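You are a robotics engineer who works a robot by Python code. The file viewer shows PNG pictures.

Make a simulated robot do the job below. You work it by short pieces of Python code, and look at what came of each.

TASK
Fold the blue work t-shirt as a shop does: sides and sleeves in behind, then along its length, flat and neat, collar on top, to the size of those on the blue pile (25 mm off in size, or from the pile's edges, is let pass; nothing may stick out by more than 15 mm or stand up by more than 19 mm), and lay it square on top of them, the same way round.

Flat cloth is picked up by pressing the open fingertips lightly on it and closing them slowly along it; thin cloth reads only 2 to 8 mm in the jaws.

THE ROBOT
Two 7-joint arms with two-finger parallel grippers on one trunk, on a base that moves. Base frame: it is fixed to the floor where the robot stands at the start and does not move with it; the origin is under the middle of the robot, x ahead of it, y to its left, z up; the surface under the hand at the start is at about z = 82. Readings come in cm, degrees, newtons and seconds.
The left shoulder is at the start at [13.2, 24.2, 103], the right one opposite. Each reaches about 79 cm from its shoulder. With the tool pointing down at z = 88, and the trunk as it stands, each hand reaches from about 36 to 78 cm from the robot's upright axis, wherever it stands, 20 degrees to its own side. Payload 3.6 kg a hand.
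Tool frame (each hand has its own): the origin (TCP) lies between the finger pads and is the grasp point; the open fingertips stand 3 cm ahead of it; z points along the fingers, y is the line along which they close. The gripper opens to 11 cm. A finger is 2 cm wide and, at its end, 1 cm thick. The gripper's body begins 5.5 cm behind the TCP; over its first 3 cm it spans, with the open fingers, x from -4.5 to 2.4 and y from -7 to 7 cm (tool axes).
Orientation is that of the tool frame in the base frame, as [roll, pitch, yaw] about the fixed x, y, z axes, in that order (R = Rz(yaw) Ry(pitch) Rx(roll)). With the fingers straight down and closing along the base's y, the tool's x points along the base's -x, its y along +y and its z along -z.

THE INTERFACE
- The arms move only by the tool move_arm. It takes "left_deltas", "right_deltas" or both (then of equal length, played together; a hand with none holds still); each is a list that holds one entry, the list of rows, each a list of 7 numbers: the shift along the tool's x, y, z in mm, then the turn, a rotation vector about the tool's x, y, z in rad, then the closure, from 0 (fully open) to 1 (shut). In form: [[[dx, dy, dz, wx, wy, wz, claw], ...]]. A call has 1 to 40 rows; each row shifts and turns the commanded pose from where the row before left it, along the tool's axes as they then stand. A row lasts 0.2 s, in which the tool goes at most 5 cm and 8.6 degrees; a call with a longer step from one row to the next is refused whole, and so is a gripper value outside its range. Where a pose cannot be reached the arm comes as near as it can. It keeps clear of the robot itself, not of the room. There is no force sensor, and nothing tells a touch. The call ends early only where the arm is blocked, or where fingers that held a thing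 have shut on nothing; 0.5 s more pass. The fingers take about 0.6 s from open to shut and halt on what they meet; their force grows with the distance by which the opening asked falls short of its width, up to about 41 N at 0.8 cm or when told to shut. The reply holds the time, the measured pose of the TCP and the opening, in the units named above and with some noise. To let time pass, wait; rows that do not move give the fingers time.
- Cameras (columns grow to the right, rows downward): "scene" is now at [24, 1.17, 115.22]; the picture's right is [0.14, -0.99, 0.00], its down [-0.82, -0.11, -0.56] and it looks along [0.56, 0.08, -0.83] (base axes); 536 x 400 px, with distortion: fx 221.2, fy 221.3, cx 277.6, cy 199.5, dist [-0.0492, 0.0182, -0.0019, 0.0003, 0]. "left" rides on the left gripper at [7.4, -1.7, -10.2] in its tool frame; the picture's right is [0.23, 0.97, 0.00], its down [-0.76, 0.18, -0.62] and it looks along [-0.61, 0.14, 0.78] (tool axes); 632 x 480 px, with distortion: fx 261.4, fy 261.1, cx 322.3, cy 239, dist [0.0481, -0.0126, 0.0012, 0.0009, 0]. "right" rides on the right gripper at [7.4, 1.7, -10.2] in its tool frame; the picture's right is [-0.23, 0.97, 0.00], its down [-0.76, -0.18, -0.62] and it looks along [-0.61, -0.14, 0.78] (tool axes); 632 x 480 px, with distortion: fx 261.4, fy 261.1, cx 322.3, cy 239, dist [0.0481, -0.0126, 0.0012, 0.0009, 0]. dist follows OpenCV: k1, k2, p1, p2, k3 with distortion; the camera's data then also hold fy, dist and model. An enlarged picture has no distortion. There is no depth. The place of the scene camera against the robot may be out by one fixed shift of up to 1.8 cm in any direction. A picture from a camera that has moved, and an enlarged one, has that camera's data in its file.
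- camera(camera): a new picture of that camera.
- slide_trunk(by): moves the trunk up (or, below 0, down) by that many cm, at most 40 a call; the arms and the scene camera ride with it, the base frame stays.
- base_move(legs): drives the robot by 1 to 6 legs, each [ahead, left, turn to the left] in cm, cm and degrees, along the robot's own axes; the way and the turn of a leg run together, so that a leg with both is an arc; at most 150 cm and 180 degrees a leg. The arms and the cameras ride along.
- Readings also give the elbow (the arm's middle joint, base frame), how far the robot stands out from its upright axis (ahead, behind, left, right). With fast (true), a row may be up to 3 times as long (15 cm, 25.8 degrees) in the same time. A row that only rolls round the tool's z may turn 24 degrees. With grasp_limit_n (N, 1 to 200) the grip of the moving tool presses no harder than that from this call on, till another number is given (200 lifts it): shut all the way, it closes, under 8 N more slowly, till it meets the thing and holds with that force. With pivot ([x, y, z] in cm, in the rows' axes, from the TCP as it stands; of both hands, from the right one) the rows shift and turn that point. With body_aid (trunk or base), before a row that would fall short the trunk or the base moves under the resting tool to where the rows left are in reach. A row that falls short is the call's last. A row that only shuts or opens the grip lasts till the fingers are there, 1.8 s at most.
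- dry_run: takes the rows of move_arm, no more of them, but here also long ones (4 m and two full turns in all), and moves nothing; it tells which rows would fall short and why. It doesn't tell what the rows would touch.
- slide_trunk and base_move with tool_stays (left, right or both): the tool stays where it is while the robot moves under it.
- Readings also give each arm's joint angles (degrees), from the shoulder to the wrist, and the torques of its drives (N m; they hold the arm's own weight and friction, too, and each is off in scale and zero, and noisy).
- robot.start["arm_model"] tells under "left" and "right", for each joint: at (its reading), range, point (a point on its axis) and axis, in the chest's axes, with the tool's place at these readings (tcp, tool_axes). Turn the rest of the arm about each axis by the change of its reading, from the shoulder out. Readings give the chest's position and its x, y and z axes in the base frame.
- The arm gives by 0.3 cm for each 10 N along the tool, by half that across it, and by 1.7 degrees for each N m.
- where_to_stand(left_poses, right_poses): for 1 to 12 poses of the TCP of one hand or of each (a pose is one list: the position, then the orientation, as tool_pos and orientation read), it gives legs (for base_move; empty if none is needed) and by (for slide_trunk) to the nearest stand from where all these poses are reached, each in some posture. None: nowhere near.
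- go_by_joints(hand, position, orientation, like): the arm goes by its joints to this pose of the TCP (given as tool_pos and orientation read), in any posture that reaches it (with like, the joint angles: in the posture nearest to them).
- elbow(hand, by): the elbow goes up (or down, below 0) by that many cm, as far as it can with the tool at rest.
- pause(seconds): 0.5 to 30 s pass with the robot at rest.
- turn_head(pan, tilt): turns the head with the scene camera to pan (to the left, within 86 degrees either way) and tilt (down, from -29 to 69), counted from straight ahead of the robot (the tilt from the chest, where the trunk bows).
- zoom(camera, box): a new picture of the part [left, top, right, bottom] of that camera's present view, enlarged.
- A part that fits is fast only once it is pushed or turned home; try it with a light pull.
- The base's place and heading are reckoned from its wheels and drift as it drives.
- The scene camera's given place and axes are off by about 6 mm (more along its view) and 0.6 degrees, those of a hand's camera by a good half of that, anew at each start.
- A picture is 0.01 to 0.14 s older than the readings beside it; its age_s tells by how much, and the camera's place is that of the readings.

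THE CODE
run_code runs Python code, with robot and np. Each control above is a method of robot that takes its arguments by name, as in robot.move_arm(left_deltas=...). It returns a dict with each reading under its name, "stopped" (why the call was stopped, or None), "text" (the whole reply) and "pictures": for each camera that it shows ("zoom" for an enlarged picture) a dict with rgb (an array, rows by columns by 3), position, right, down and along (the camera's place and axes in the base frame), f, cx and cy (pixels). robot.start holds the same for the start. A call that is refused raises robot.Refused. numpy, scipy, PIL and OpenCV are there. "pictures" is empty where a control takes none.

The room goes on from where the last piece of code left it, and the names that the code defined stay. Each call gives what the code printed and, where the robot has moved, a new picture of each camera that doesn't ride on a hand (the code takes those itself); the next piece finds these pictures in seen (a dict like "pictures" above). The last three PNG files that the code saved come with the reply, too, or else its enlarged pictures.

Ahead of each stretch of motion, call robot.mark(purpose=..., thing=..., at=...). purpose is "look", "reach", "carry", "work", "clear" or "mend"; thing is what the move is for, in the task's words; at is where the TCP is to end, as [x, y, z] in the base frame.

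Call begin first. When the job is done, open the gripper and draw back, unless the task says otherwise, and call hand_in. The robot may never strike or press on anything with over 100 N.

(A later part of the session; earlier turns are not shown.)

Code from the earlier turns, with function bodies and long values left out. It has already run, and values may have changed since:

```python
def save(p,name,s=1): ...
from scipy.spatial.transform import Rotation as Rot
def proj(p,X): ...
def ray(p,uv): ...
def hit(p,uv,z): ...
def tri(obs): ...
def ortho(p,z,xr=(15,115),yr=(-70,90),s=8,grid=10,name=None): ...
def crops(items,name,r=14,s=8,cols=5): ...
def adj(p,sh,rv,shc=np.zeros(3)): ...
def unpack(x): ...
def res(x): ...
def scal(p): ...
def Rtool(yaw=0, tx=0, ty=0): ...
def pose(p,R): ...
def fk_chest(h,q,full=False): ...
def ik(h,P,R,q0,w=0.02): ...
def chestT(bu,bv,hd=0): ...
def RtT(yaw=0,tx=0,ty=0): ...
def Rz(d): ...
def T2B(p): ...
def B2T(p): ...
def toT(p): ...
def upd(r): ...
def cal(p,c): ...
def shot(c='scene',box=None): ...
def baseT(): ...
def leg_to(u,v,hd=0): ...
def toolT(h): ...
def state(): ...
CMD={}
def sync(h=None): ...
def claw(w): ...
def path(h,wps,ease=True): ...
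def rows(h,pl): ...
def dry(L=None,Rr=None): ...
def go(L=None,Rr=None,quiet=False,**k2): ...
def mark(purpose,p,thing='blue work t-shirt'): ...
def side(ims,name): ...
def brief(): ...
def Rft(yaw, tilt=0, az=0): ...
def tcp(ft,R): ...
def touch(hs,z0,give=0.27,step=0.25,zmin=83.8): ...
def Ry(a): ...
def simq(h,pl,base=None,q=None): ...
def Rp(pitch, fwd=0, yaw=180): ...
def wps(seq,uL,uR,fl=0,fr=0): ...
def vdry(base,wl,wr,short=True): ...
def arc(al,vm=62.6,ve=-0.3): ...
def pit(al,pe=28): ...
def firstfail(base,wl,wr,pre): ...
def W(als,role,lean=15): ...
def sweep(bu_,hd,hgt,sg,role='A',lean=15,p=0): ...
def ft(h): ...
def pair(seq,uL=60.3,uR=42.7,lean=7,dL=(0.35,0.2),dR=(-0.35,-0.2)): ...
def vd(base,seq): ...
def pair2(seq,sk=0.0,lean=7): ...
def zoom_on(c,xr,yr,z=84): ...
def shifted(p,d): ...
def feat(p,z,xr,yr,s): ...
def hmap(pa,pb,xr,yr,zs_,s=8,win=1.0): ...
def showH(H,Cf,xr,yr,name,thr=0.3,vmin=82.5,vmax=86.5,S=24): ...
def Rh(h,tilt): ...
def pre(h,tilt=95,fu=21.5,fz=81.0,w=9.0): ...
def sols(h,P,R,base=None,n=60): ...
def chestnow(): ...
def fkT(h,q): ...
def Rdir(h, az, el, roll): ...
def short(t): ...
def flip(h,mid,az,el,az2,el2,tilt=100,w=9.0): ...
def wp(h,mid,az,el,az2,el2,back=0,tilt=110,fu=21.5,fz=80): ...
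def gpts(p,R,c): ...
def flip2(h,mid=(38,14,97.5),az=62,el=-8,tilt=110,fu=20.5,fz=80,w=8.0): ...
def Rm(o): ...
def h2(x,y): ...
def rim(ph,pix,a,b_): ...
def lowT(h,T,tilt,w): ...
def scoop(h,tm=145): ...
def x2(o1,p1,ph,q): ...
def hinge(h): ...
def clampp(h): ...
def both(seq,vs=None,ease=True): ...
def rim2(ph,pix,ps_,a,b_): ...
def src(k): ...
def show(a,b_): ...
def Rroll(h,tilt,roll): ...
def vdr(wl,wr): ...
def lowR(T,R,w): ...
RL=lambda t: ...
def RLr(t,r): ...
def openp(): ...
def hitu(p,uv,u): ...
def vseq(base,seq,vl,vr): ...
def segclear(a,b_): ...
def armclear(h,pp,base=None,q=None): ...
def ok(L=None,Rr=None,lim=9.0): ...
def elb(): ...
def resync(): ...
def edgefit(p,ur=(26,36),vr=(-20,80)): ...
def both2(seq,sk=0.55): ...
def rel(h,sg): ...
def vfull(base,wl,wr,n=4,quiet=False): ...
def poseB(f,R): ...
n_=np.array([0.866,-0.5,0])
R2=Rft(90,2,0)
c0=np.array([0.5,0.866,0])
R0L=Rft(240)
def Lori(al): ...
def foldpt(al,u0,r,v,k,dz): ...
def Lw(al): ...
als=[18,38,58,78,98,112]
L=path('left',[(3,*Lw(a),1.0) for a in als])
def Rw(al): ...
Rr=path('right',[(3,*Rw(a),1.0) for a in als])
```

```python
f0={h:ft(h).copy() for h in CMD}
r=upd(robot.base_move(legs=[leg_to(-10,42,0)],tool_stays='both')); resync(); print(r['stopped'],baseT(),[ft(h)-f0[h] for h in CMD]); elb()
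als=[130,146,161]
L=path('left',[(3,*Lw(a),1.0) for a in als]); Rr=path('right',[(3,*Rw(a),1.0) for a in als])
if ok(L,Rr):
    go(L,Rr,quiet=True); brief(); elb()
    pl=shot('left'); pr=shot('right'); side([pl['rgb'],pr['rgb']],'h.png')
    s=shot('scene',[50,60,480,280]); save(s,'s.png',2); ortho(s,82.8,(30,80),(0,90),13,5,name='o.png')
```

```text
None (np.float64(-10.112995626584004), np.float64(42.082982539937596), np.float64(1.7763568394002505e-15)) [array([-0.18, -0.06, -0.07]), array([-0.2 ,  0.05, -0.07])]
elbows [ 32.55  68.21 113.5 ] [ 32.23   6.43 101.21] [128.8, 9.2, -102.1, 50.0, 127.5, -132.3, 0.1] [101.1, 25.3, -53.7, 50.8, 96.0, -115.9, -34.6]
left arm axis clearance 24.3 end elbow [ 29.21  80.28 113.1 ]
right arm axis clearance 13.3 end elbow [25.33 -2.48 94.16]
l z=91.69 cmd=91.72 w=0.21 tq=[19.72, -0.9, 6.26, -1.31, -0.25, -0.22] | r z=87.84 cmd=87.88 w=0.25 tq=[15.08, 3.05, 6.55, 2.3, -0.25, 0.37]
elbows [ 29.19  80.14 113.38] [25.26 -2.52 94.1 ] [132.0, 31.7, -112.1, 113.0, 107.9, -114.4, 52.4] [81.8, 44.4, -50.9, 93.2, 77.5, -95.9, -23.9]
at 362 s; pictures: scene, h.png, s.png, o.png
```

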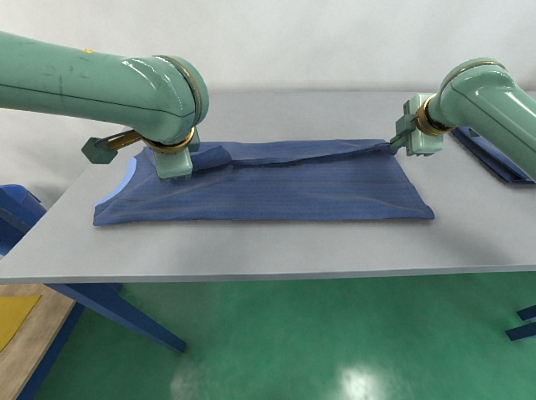

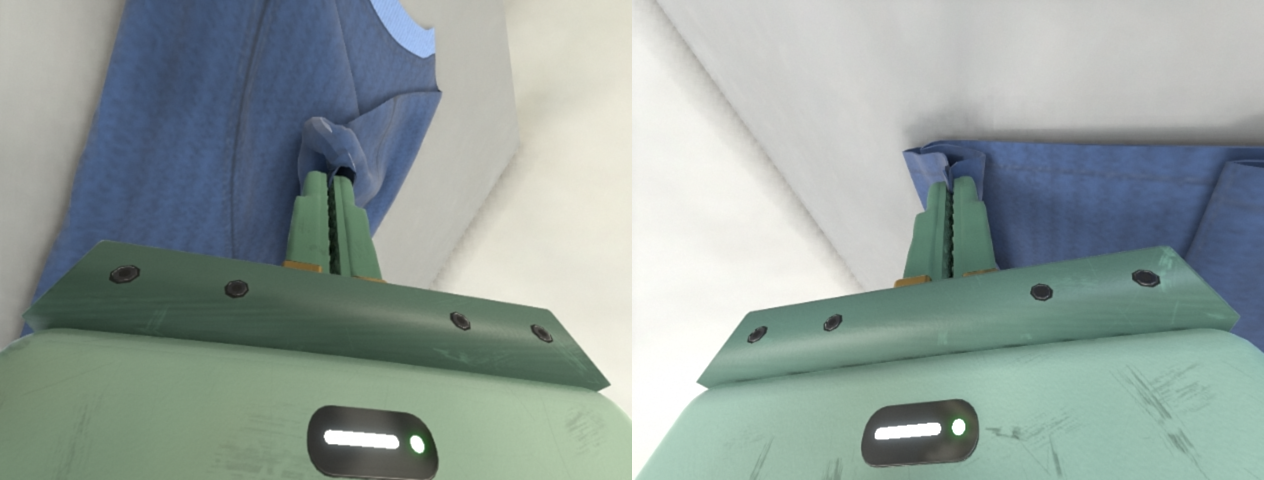

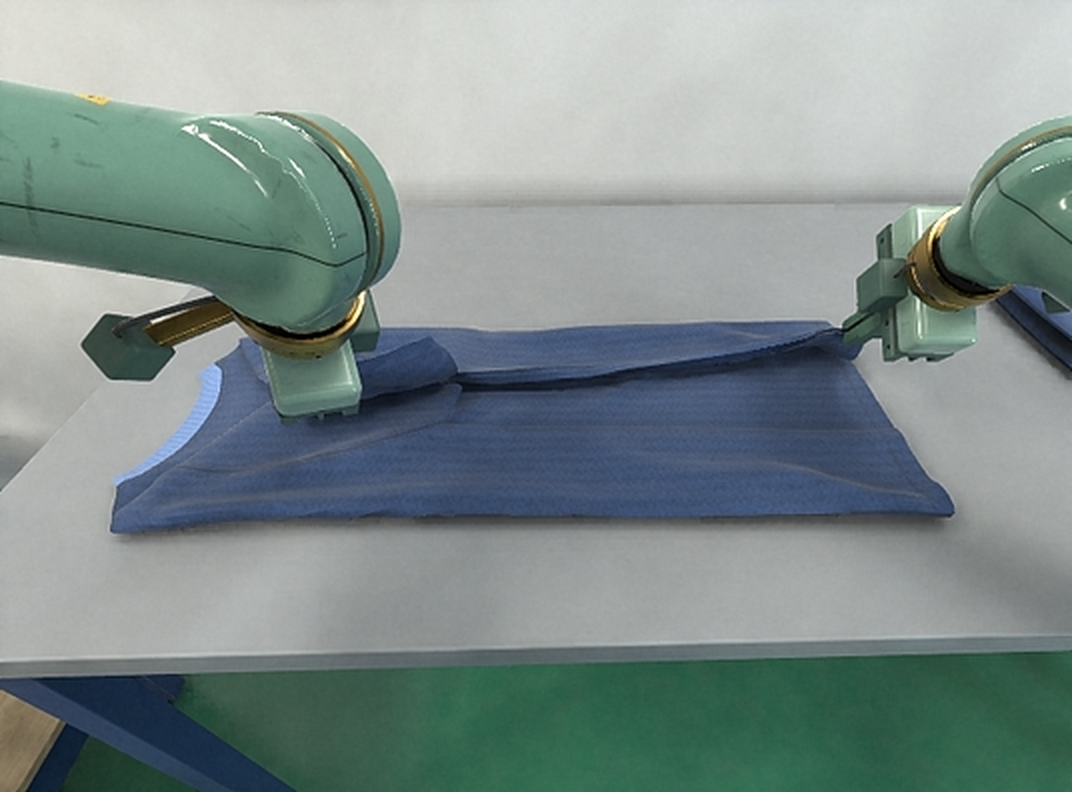

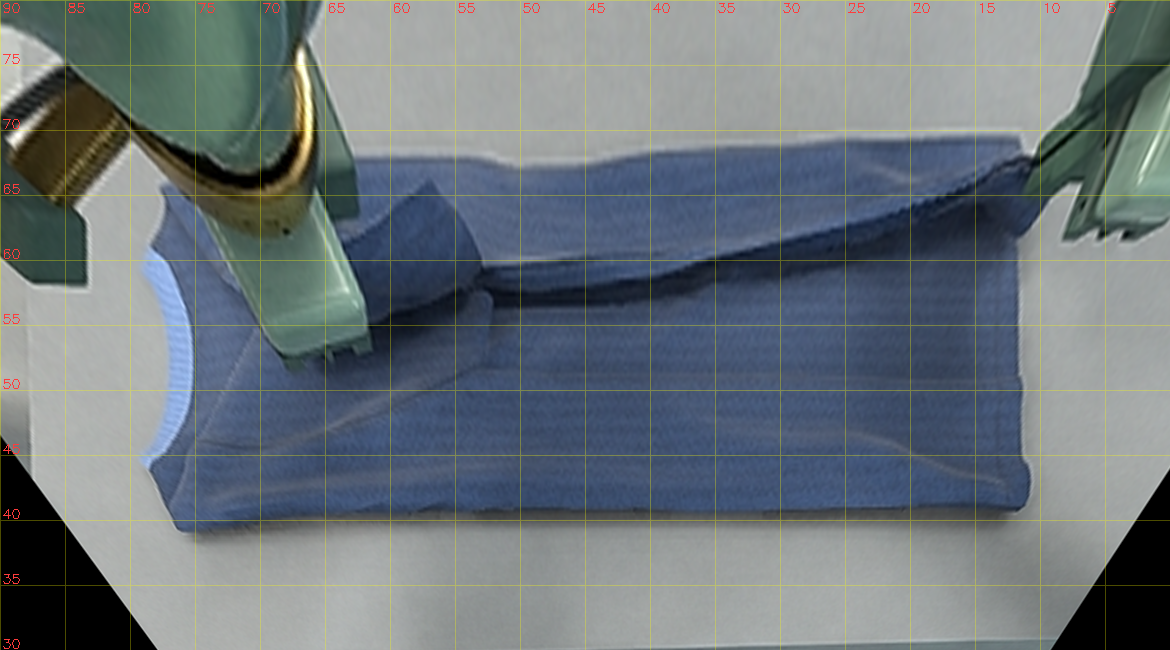

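```python
RLe=Rot.from_rotvec(np.array([-0.5,0.866,0])*np.radians(-4)).as_matrix()@Lori(180); print(RLe[:,2]); RRe=Rft(90,48,0)
L=path('left',[(6,tcp([46.6,63.2,84.6],RLe),RLe,1.0)]); Rr=path('right',[(6,tcp([59.6,12.5,83.6],RRe),RRe,1.0)])
print(min(gpts(*a)[:,2].min() for a in L),min(gpts(*a)[:,2].min() for a in Rr))
if ok(L,Rr):
    go(L,Rr,quiet=True); brief(); elb()
    pl=shot('left',[140,20,500,290]); pr=shot('right',[132,20,492,290]); side([pl['rgb'],pr['rgb']],'h.png')
    s=shot('scene',[50,60,480,280]); save(s,'s.png',2); ortho(s,82.8,(30,80),(0,90),13,5,name='o.png')
```

```text
[ 0.65  0.38 -0.66]
83.84524783353568 82.8568551745226
left arm axis clearance 17.0 end elbow [ 29.45  81.17 110.84]
right arm axis clearance 12.0 end elbow [21.29 -5.18 91.76]
l z=86.59 cmd=86.57 w=0.21 tq=[17.88, 0.01, 5.72, -0.46, -0.24, -0.22] | r z=85.63 cmd=85.61 w=0.25 tq=[12.93, 4.99, 6.54, 2.88, -0.57, 0.31]
elbows [ 29.45  81.14 110.92] [21.23 -5.17 91.8 ] [127.8, 33.6, -119.6, 128.6, 89.5, -115.7, 76.5] [71.4, 51.1, -49.6, 106.3, 61.3, -83.5, -19.9]
at 364 s; pictures: scene, h.png, s.png, o.png
```

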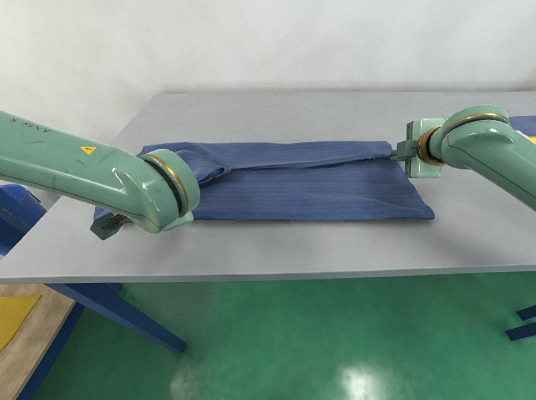

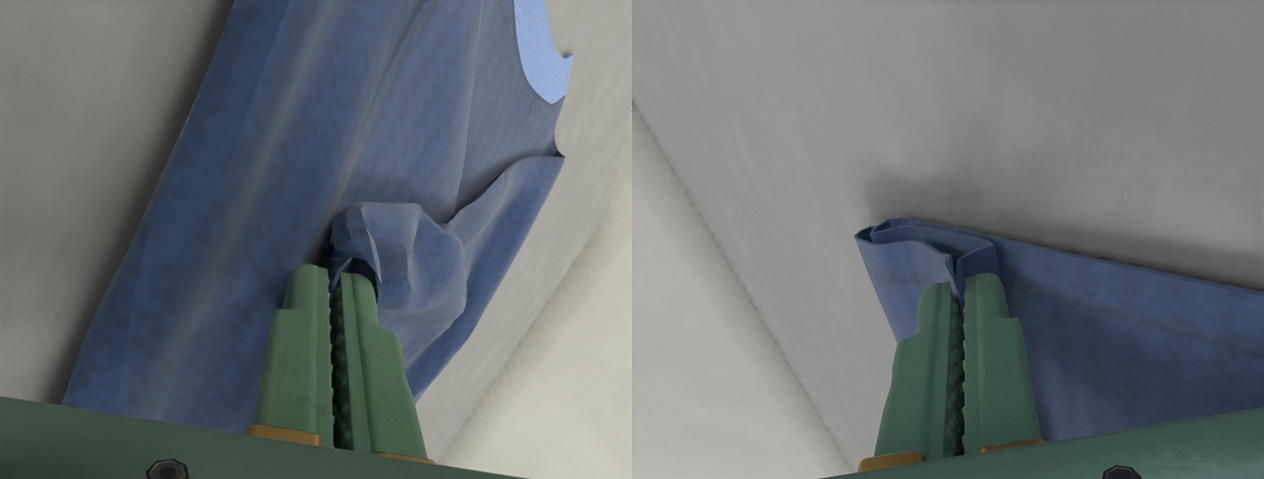

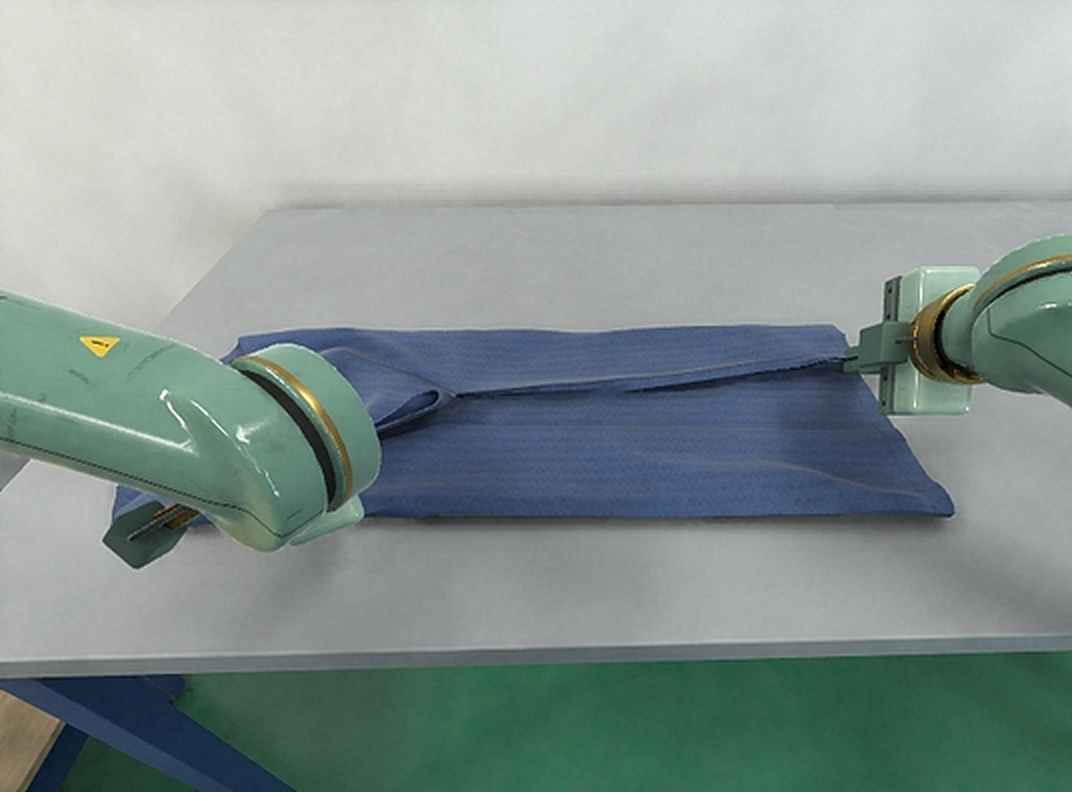

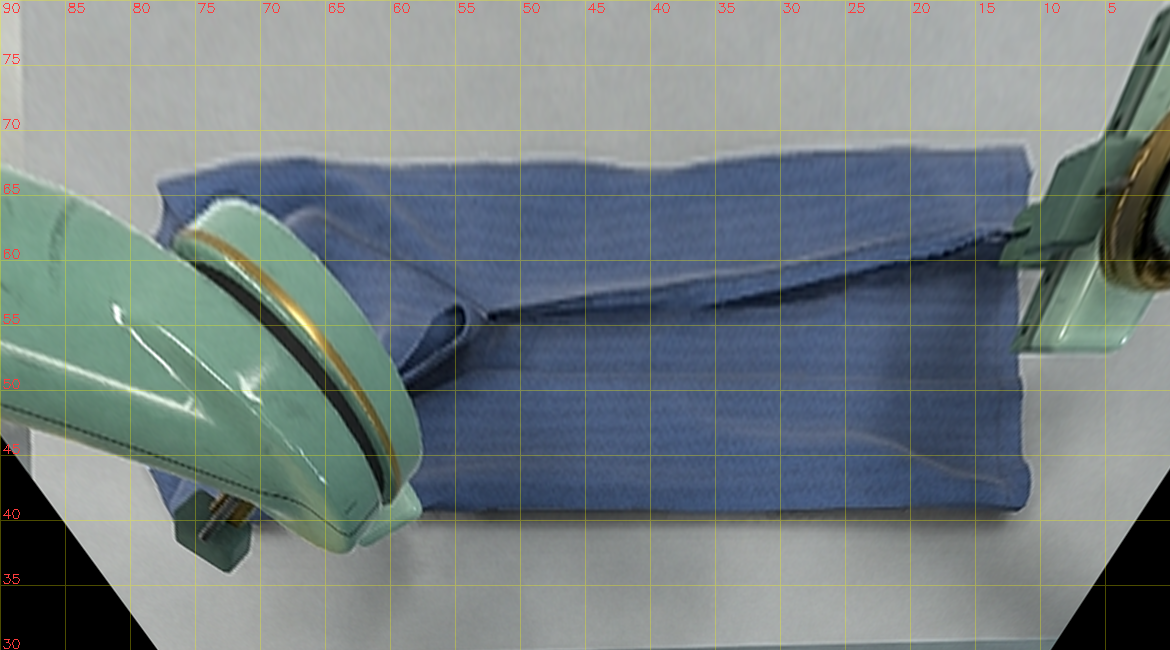

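```python
p,R,c=CMD['right']; f=ft('right'); up=R[:,1]*np.sign(R[2,1]); T=f-0.15*up
Rq=Rft(120,22,35)
Rr=path('right',[(2,*lowR(T+[-0.3,0,-0.1],R,2.0)),(5,*lowR(T+[-4.5,0,0.0],Rft(90,38,0),2.0)),(3,tcp([54.5,13,88],Rft(90,32,0)),Rft(90,32,0),None),(10,tcp([60,48,93],Rq),Rq,claw(5))])
mark('work',[60,55,86],'far sleeve of the blue work t-shirt')
print(min(np.linalg.norm(gpts(*a)[:,None]-gpts(*CMD['left'])[None],axis=-1).min() for a in Rr))
if ok(None,Rr):
    go(None,Rr,quiet=True); brief(); elb()
    pr=shot('right'); save(pr,'r.png',2)
    s=shot('scene',[90,90,290,240]); save(s,'s.png',2)
    pl=shot('left',[200,20,500,245]); save(pl,'l.png',2)
```

```text
11.224317850044006
right_deltas step too big 58.959432123011595 3.216224281369275 20
right arm axis clearance 12.1 end elbow [ 33.75  24.2  103.69]
at 364 s; pictures: scene
```

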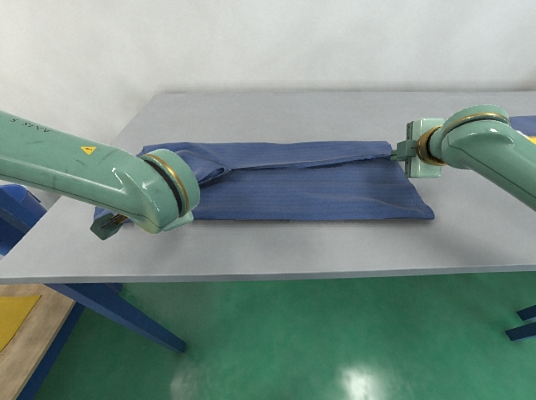

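```python
Rq=Rft(110,12,60)
Rr=path('right',[(2,*lowR(T+[-0.3,0,-0.1],R,2.0)),(5,*lowR(T+[-4.5,0,0.0],Rft(90,38,0),2.0)),(3,tcp([54.5,13,88],Rft(90,32,0)),Rft(90,32,0),None),(17,tcp([61,56,91.5],Rq),Rq,claw(5))])
print(min(np.linalg.norm(gpts(*a)[:,None]-gpts(*CMD['left'])[None],axis=-1).min() for a in Rr))
if ok(None,Rr):
    go(None,Rr,quiet=True); brief(); elb()
    pr=shot('right'); save(pr,'r.png',2)
    s=shot('scene',[90,90,450,240]); save(s,'s.png',2)
    pl=shot('left',[200,20,500,245]); save(pl,'l.png',2)
```

```text
6.4446050968282185
right hand would fall short: row 26, 27 (row 26: joint 2 at its end (1 is at the shoulder); short by 3.0 cm and 1.0 degrees; no clear posture reaches the last pose from here; it does with the base 7.1 cm ahead and 7.1 to the left and the trunk moved by -15.0; with body_aid the robot looks for a place from which the rows are in reach)
right arm axis clearance 12.1 end elbow [ 30.77  30.73 109.96]
at 364 s; pictures: scene
```

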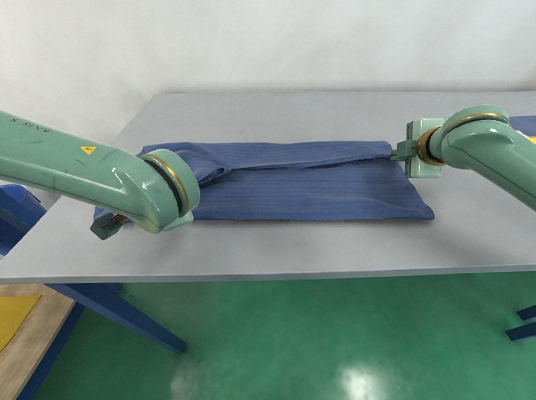

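```python
Rr=path('right',[(2,*lowR(T+[-0.3,0,-0.1],R,2.0)),(6,*lowR(T+[-4.5,0,0.0],Rft(90,38,0),2.0)),(3,tcp([54.5,13,88],Rft(90,32,0)),Rft(90,32,0),None),(6,tcp([54,14,94],Rft(90,20,0)),Rft(90,20,0),claw(4))])
pL,RL_,cL=CMD['left']; fL=ft('left'); upL=RL_[:,1]*np.sign(RL_[2,1]); TL=fL-0.12*upL; nl=np.array([-0.866,-0.5,0])
RL2=Rft(300,32,30); RL3=Rft(300,4,30)
L=path('left',[(2,*lowR(TL+0.3*nl+[0,0,-0.15],RL_,2.0)),(6,*lowR(TL+4.8*nl+[0,0,-0.1],RL2,2.2)),(3,tcp(TL+4.5*nl+[0,0,5],Rft(300,24,30)),Rft(300,24,30),None),(6,tcp([53,62,93],RL3),RL3,claw(1))])
print(min(gpts(*a)[:,2].min() for a in L),min(gpts(*a)[:,2].min() for a in Rr))
mark('clear',L[-1][0])
if ok(L,Rr):
    go(L,Rr,quiet=True); brief(); elb()
    pl=shot('left'); pr=shot('right'); side([pl['rgb'],pr['rgb']],'h.png')
    s=shot('scene',[70,100,290,240]); save(s,'s.png',2)
    s2=shot('scene',[50,60,480,280]); ortho(s2,82.8,(30,80),(0,90),13,5,name='o.png')
```

```text
83.60467872398435 82.645383450701
left arm axis clearance 17.3 end elbow [ 29.7   79.89 112.33]
right arm axis clearance 12.2 end elbow [ 26.75  -2.81 101.78]
l z=96.01 cmd=95.99 w=1.51 tq=[22.81, -0.33, 6.33, -0.78, -0.01, 0.27] | r z=96.87 cmd=96.82 w=3.97 tq=[14.41, 1.58, 6.25, 1.55, -0.21, 0.21]
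elbows [ 29.63  80.05 112.3 ] [ 26.6   -2.86 101.99] [128.4, 31.8, -100.3, 78.8, 139.9, -113.1, 22.8] [102.0, 45.7, -59.1, 94.5, 118.4, -128.1, -2.2]
at 368 s; pictures: scene, h.png, s.png, o.png
```

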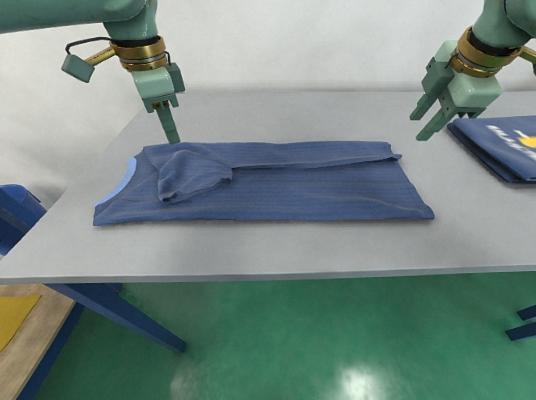

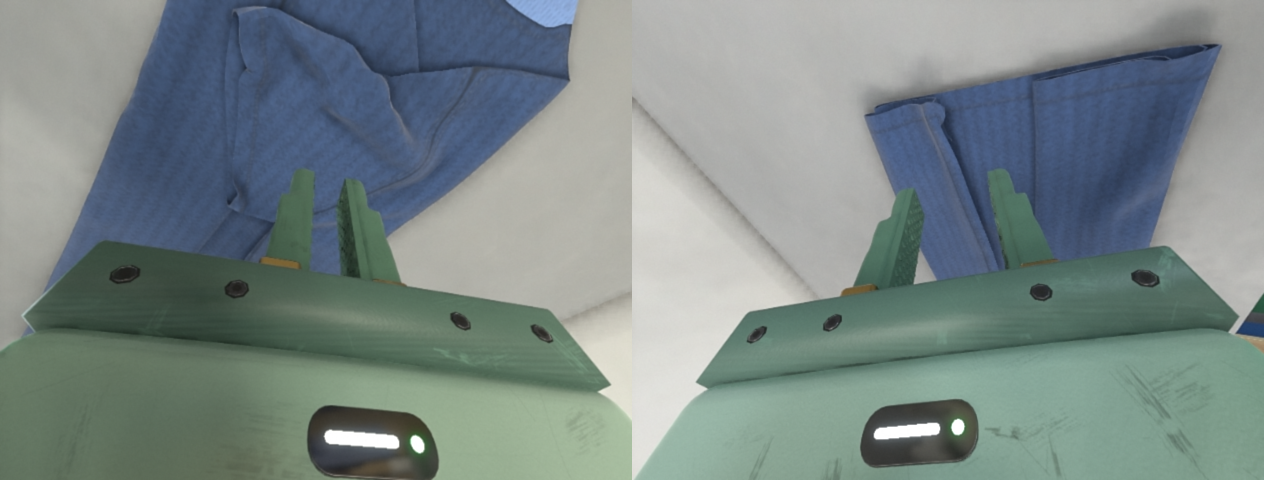

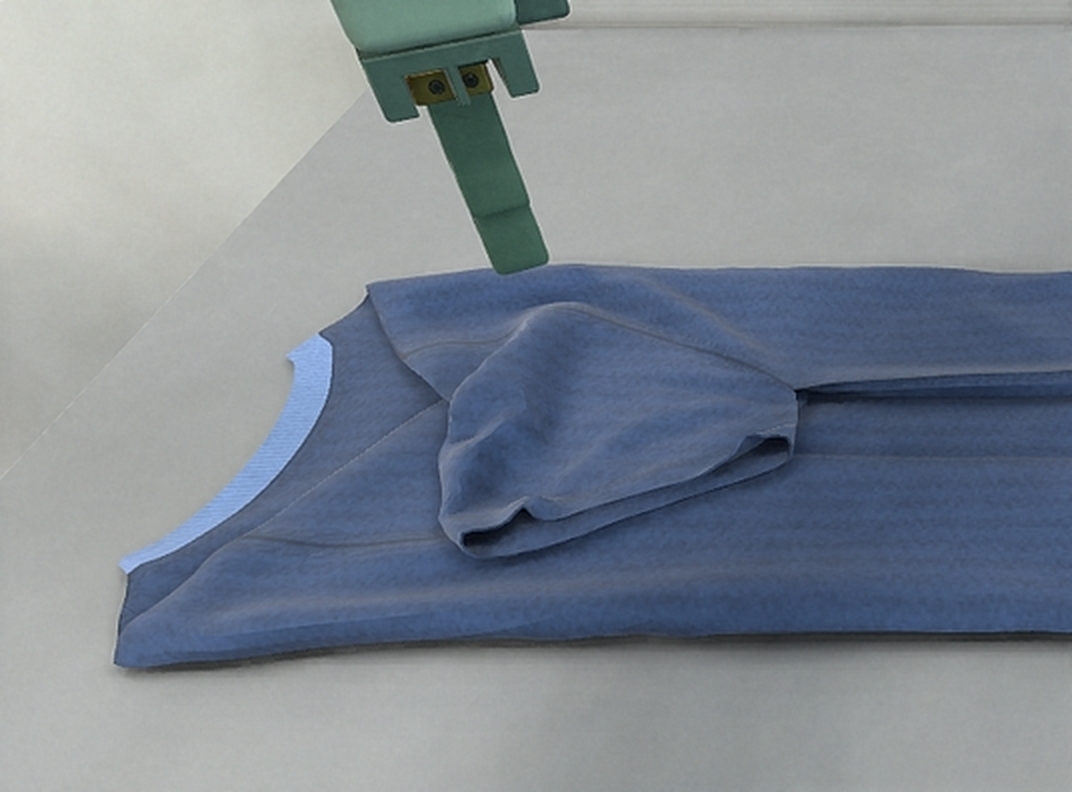

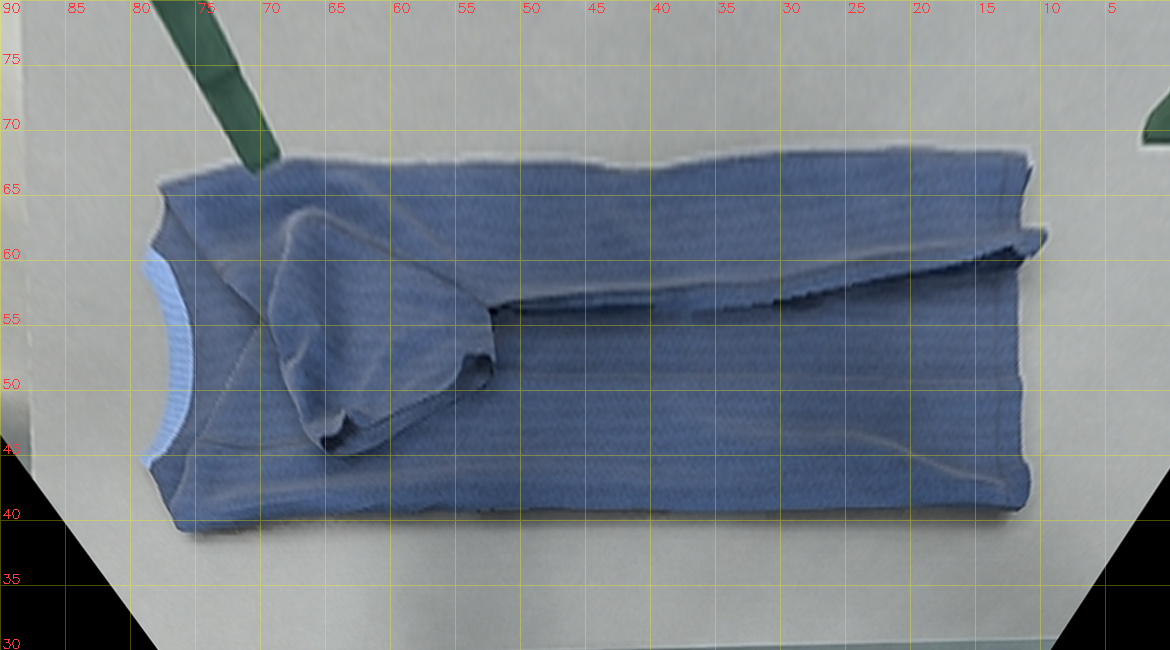

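```python
for n,a,b_ in [('ridge top',(560,303),(415,140)),('corner',(462,538),(233,11)),('notch',(527,510),(246,68)),('lower corner',(790,440),(229,205)),('shoulder fold',(367,287),(569,79)),('collar far',(318,333),(571,22)),('crossing',(445,400),(416,72)),('bump',(497,432),(370,70))]:
    print(n,tri([(s,h2(*a)),(pl,np.array(b_,float))]))
```

```text
ridge top (array([60.81, 66.55, 83.66]), [array([-12.9,   9.2]), array([-3.6, 19.2])])
corner (array([44.25, 64.39, 84.37]), [array([-3.9,  1.7]), array([0.7, 7. ])])
notch (array([46.29, 62.43, 83.97]), [array([-2.6,  1.5]), array([0.4, 4.2])])
lower corner (array([51.01, 51.81, 83.84]), [array([-0.9,  1.2]), array([0.2, 1.5])])
shoulder fold (array([66.29, 78.74, 81.99]), [array([-3.3,  1.5]), array([-2.8,  5.4])])
collar far (array([62.48, 80.07, 81.58]), [array([-4.3,  1.1]), array([-4.4,  7.3])])
crossing (array([56.34, 70.63, 81.78]), [array([-3.4,  1.7]), array([-1.2,  5.4])])
bump (array([53.9 , 67.83, 81.41]), [array([-8.9,  4.4]), array([-2.2, 13.5])])
at 368 s; pictures: none, as the robot has not moved
```

```python
print(hit(pl,np.array([415,140.]),84.7),hit(pl,np.array([440,128.]),83.2),hit(pl,np.array([233,11.]),84.6))
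RSp=Rft(277,2.5,187)
L=path('left',[(6,tcp([62.0,65.8,87.5],RSp),RSp,claw(1.5))])
mark('work',[57,65,86],'far sleeve of the blue work t-shirt')
if ok(L):
    go(L,quiet=True); brief()
    pl=shot('left'); save(pl,'l.png',2)
    ortho(pl,83.6,(40,72),(52,80),26,2,name='o.png')
```

```text
[59.   67.73 84.7 ] [60.62 69.78 83.2 ] [44.09 64.67 84.6 ]
left arm axis clearance 23.9 end elbow [ 34.25  68.22 106.47]
l z=90.53 cmd=90.50 w=1.43 tq=[27.09, 1.65, 2.34, 0.13, -0.02, 0.11] | r z=96.89 cmd=96.82 w=3.97 tq=[14.86, 1.02, 6.19, 0.72, -0.19, 0.08]
at 370 s; pictures: scene, l.png, o.png
```

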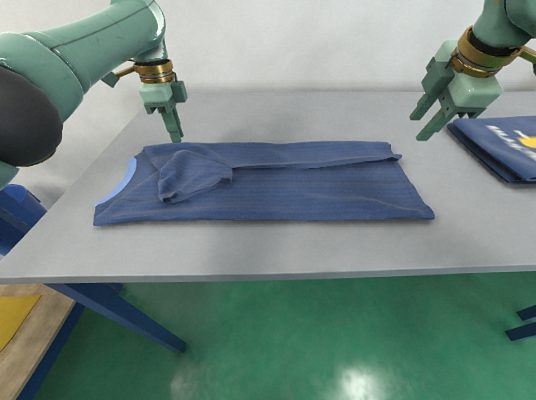

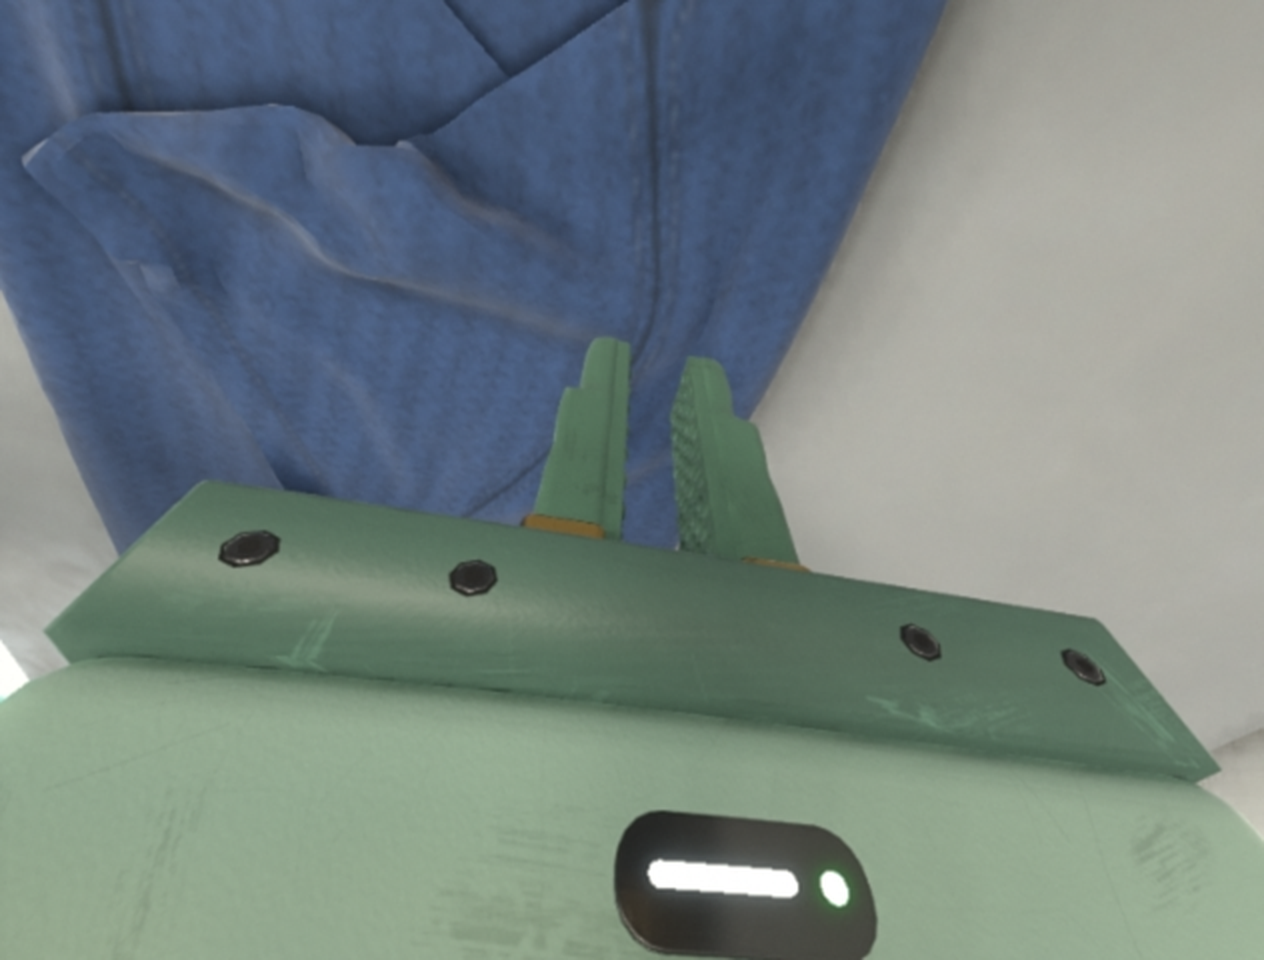

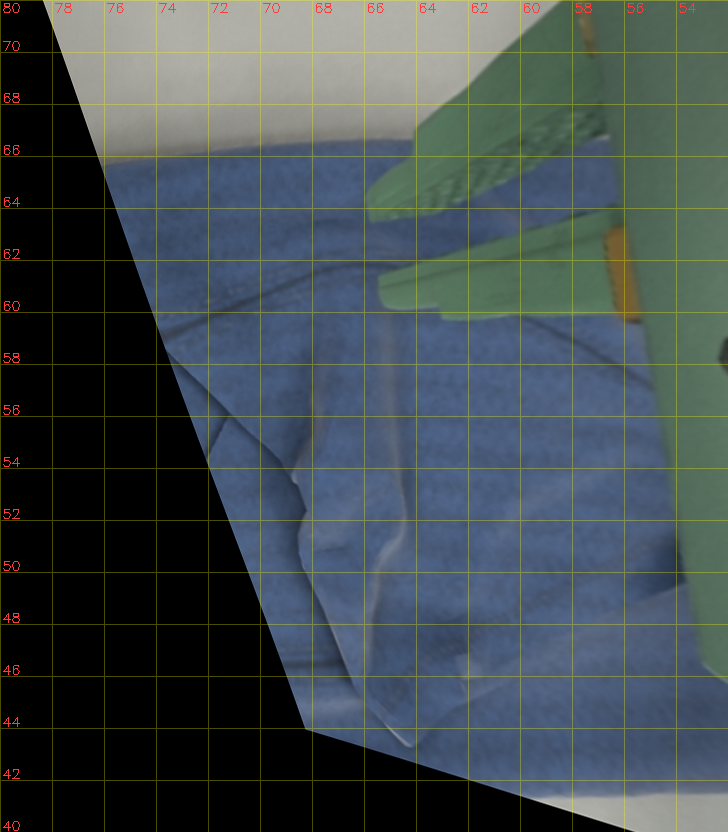

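```python
def spread(h,R,pin,z,w0,w1,n):
    "far/pinning finger stays at pin (u,v); the other strokes away along the closing axis"
    y=R[:,1].copy(); d=y if y[2]>0 else -y      # toward the higher (stroking) finger
    def P(w): return tcp(np.array([pin[0],pin[1],z])+d*(w/2+0.5),R)
    return P(w0),[(P(w),R,claw(w)) for w in np.linspace(w0,w1,n+1)[1:]]
P0,S=spread('left',RSp,(63.0,66.3),82.75,1.5,10.8,12)
print(P0,S[-1][0])
L=path('left',[(5,P0,RSp,claw(1.5))])
assert ok(L+S); go(L,quiet=True); brief()
go(S,quiet=True); brief()
pl=shot('left'); save(pl,'l.png',2)
s=shot('scene',[70,100,290,240]); save(s,'s.png',2)
```

```text
[61.89 66.16 85.8 ] [57.28 65.6  86.  ]
left arm axis clearance 22.0 end elbow [ 31.99  78.2  104.81]
l z=85.86 cmd=85.80 w=1.43 tq=[27.82, 0.3, 3.46, 0.15, 0.07, 0.19] | r z=96.89 cmd=96.82 w=3.97 tq=[15.24, 1.58, 6.44, 1.09, -0.14, 0.08]
l z=86.05 cmd=86.00 w=10.79 tq=[25.65, -0.61, 5.5, -0.34, 0.19, 0.11] | r z=96.89 cmd=96.82 w=3.97 tq=[14.87, 0.96, 5.92, 1.11, -0.18, 0.11]
at 374 s; pictures: scene, l.png, s.png
```

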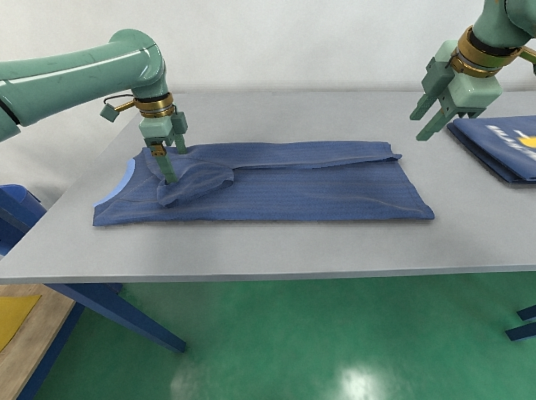

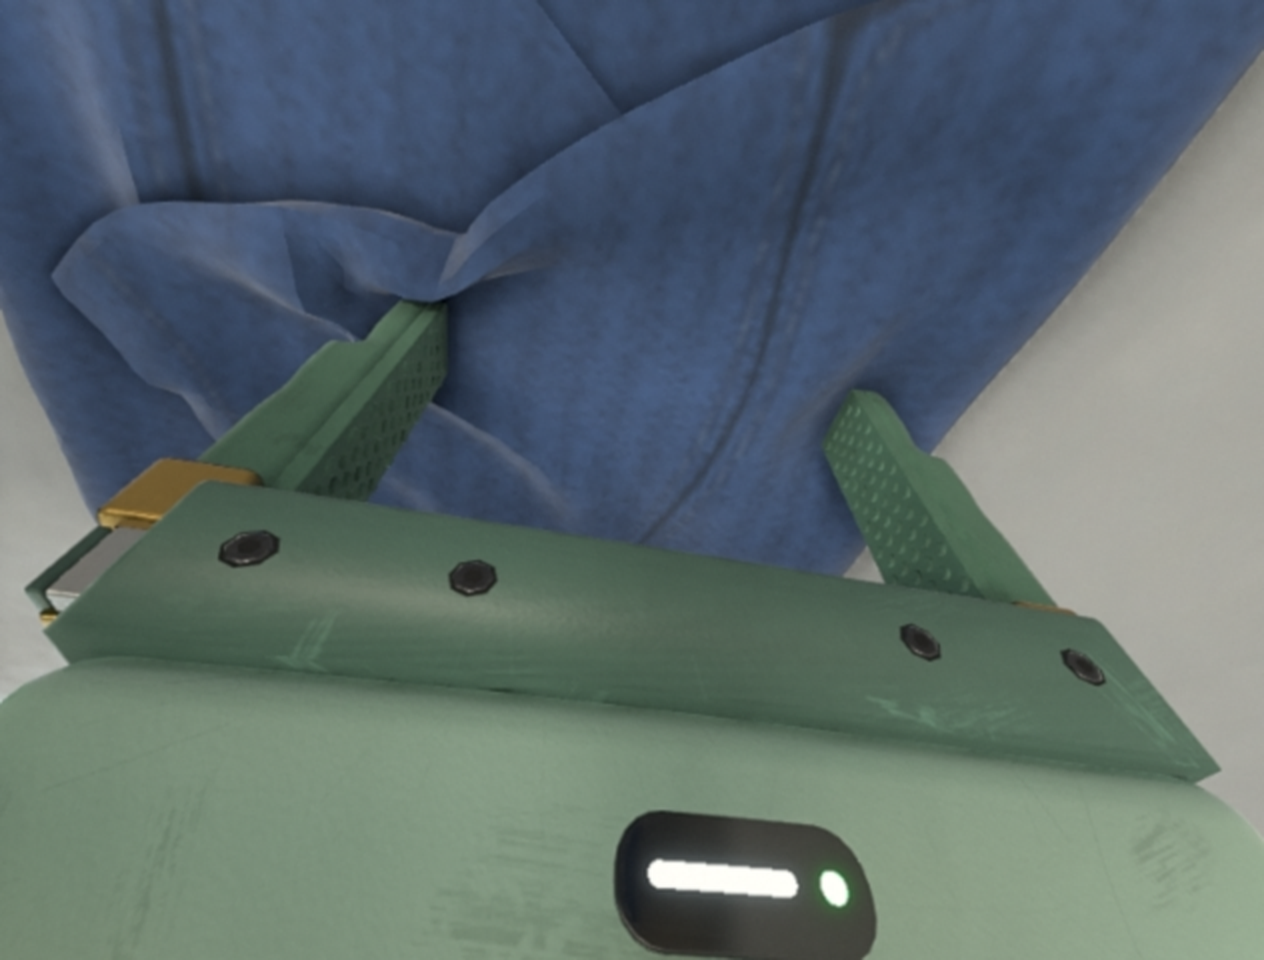

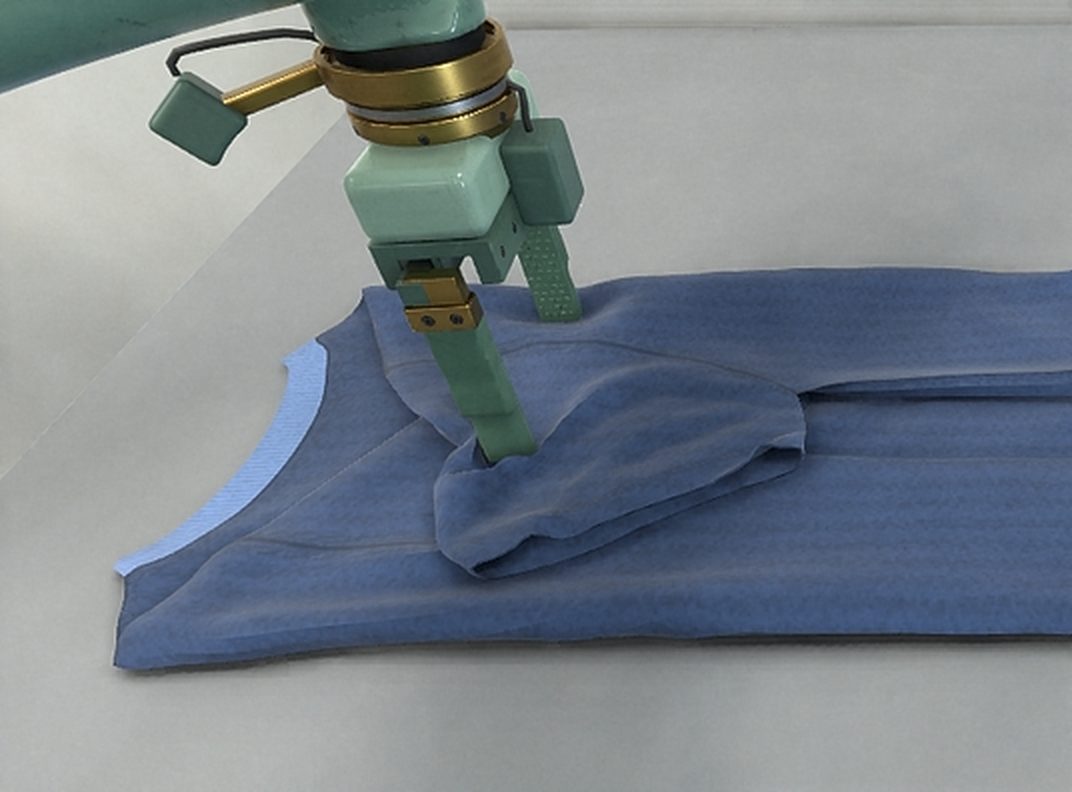

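```python
RS2=Rft(281,4,191)
P0,S=spread('left',RS2,(55.0,66.0),82.55,2.4,10.9,11)
p=CMD['left'][0]
L=path('left',[(2,p+[0.3,0,2.3],None,None),(5,P0+[0,0,2.6],RS2,claw(2.4)),(3,P0,RS2,claw(2.4))])
assert ok(L+S); go(L,quiet=True); brief()
go(S,quiet=True); brief()
pl=shot('left'); save(pl,'l.png',2)
s=shot('scene',[70,100,290,240]); save(s,'s.png',2)
```

```text
left arm axis clearance 22.6 end elbow [ 28.7   83.96 105.96]
l z=85.82 cmd=85.66 w=2.42 tq=[21.47, -0.2, 5.75, 0.25, 0.17, 0.35] | r z=96.92 cmd=96.82 w=3.97 tq=[14.12, 1.28, 6.21, 0.97, -0.21, 0.1]
l z=86.09 cmd=85.96 w=10.86 tq=[20.8, 0.06, 5.7, 0.05, 0.22, 0.22] | r z=96.93 cmd=96.82 w=3.97 tq=[14.65, 1.04, 6.14, 1.03, -0.19, 0.11]
at 380 s; pictures: scene, l.png, s.png
```

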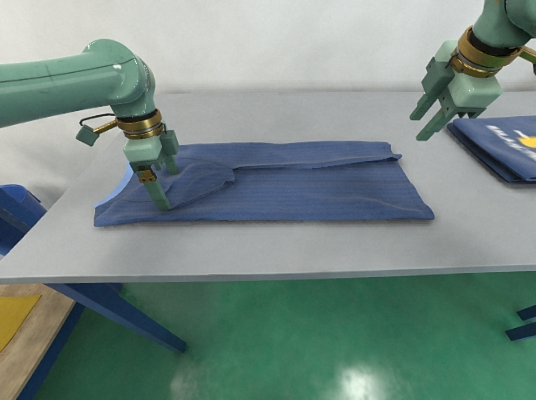

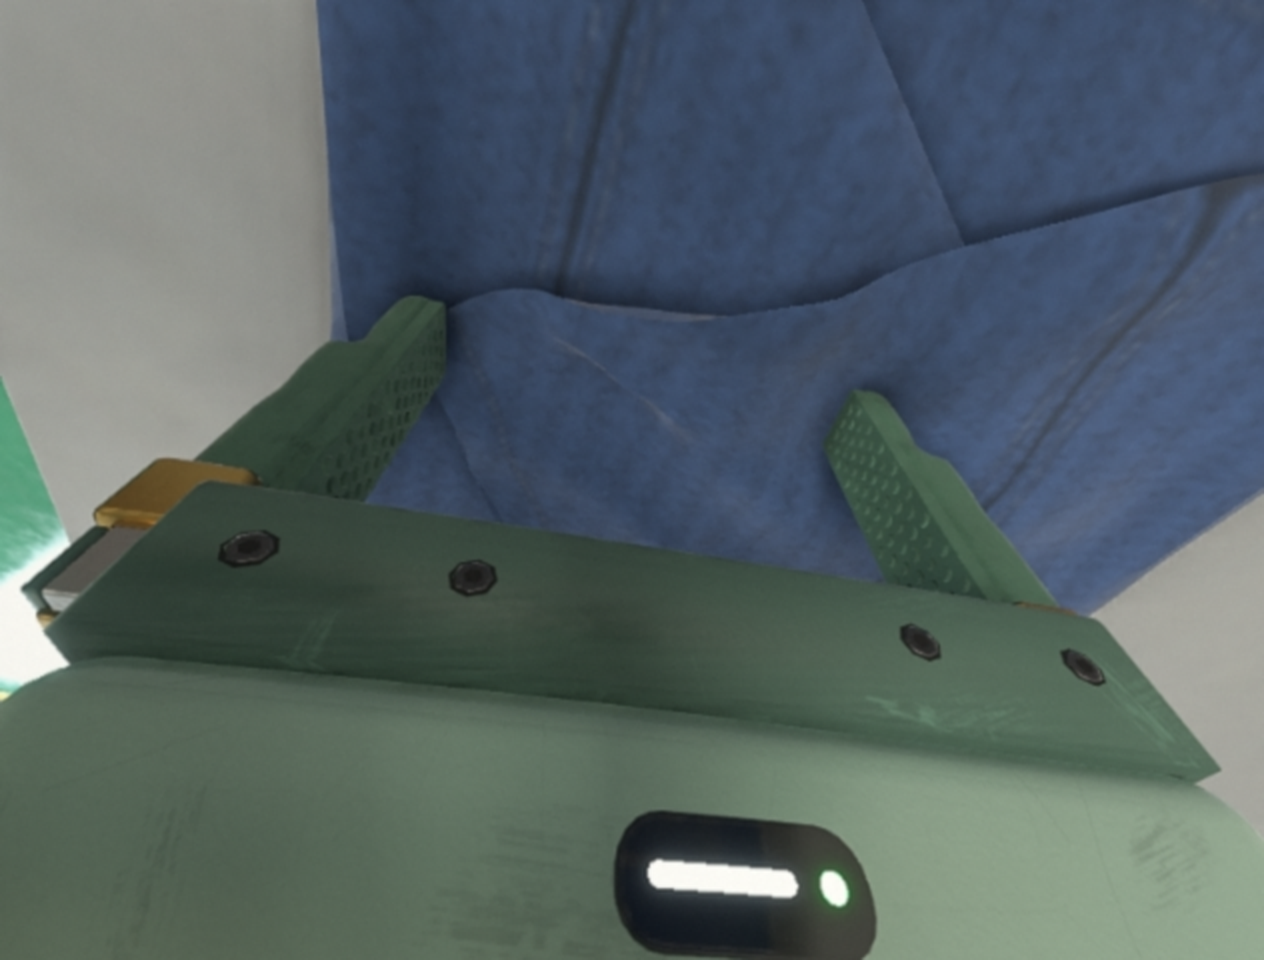

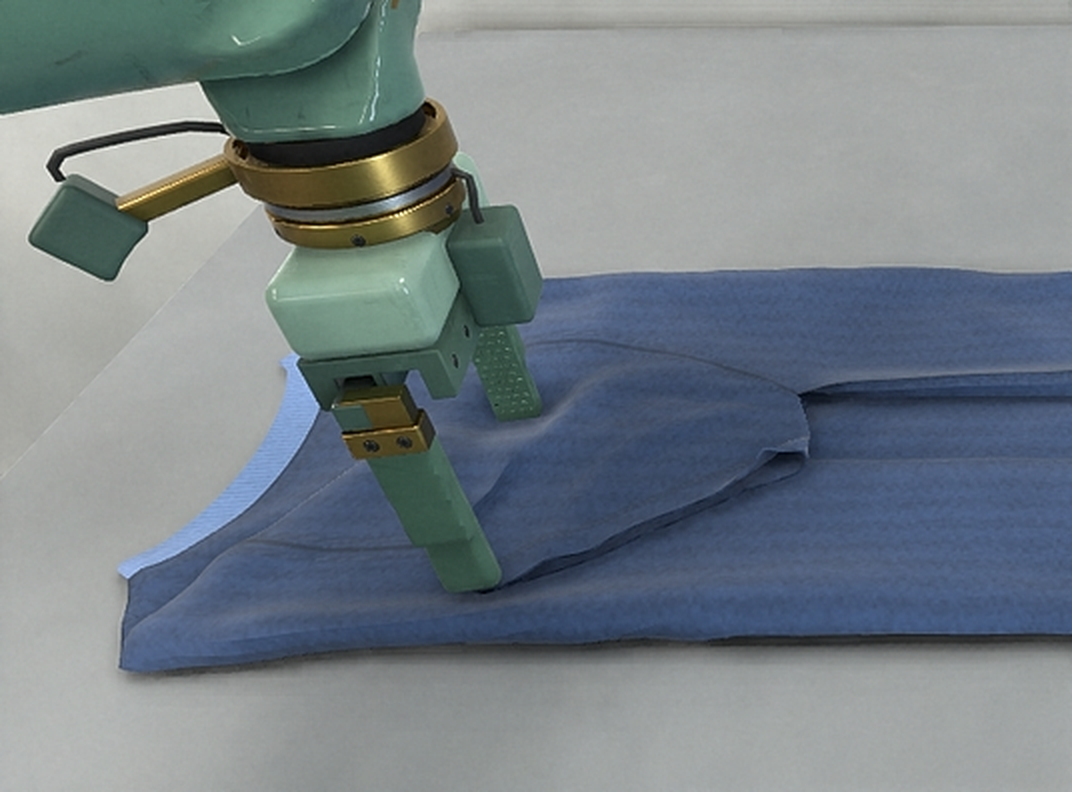

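```python
RLs=Rft(270); RRs=Rft(90)
p=CMD['left'][0]
L=path('left',[(3,p+[0,0,3],None,None),(6,[54.6,60.5,88.3],RLs,claw(10.9))])
Rr=path('right',[(3,CMD['right'][0]+[0.5,3,-1],None,None),(6,[55.3,27,88.3],RRs,claw(10.9))])
mark('reach',[54.6,60.5,86],'blue work t-shirt folded to a strip')
if ok(L,Rr):
    go(L,Rr,quiet=True); brief(); elb()
    s=shot('scene'); save(s,'s.png',2)
    ortho(s,83,(25,90),(-45,90),9,5,name='o.png')
    pl=shot('left'); pr=shot('right'); side([pl['rgb'],pr['rgb']],'h.png')
```

```text
left arm axis clearance 23.8 end elbow [ 31.81  78.3  106.07]
right arm axis clearance 18.8 end elbow [ 33.21   9.43 100.84]
l z=88.31 cmd=88.30 w=10.86 tq=[24.27, 0.34, 6.4, 0.0, 0.03, 0.27] | r z=88.36 cmd=88.30 w=10.92 tq=[18.49, 0.77, 5.75, 1.41, 0.09, 0.1]
elbows [ 31.75  78.36 105.99] [ 33.2    9.39 101.19] [114.4, 28.6, -92.4, 72.8, 131.8, -112.5, -9.0] [102.8, 20.5, -70.9, 67.1, 126.1, -130.8, 1.8]
at 382 s; pictures: scene, s.png, o.png, h.png
```

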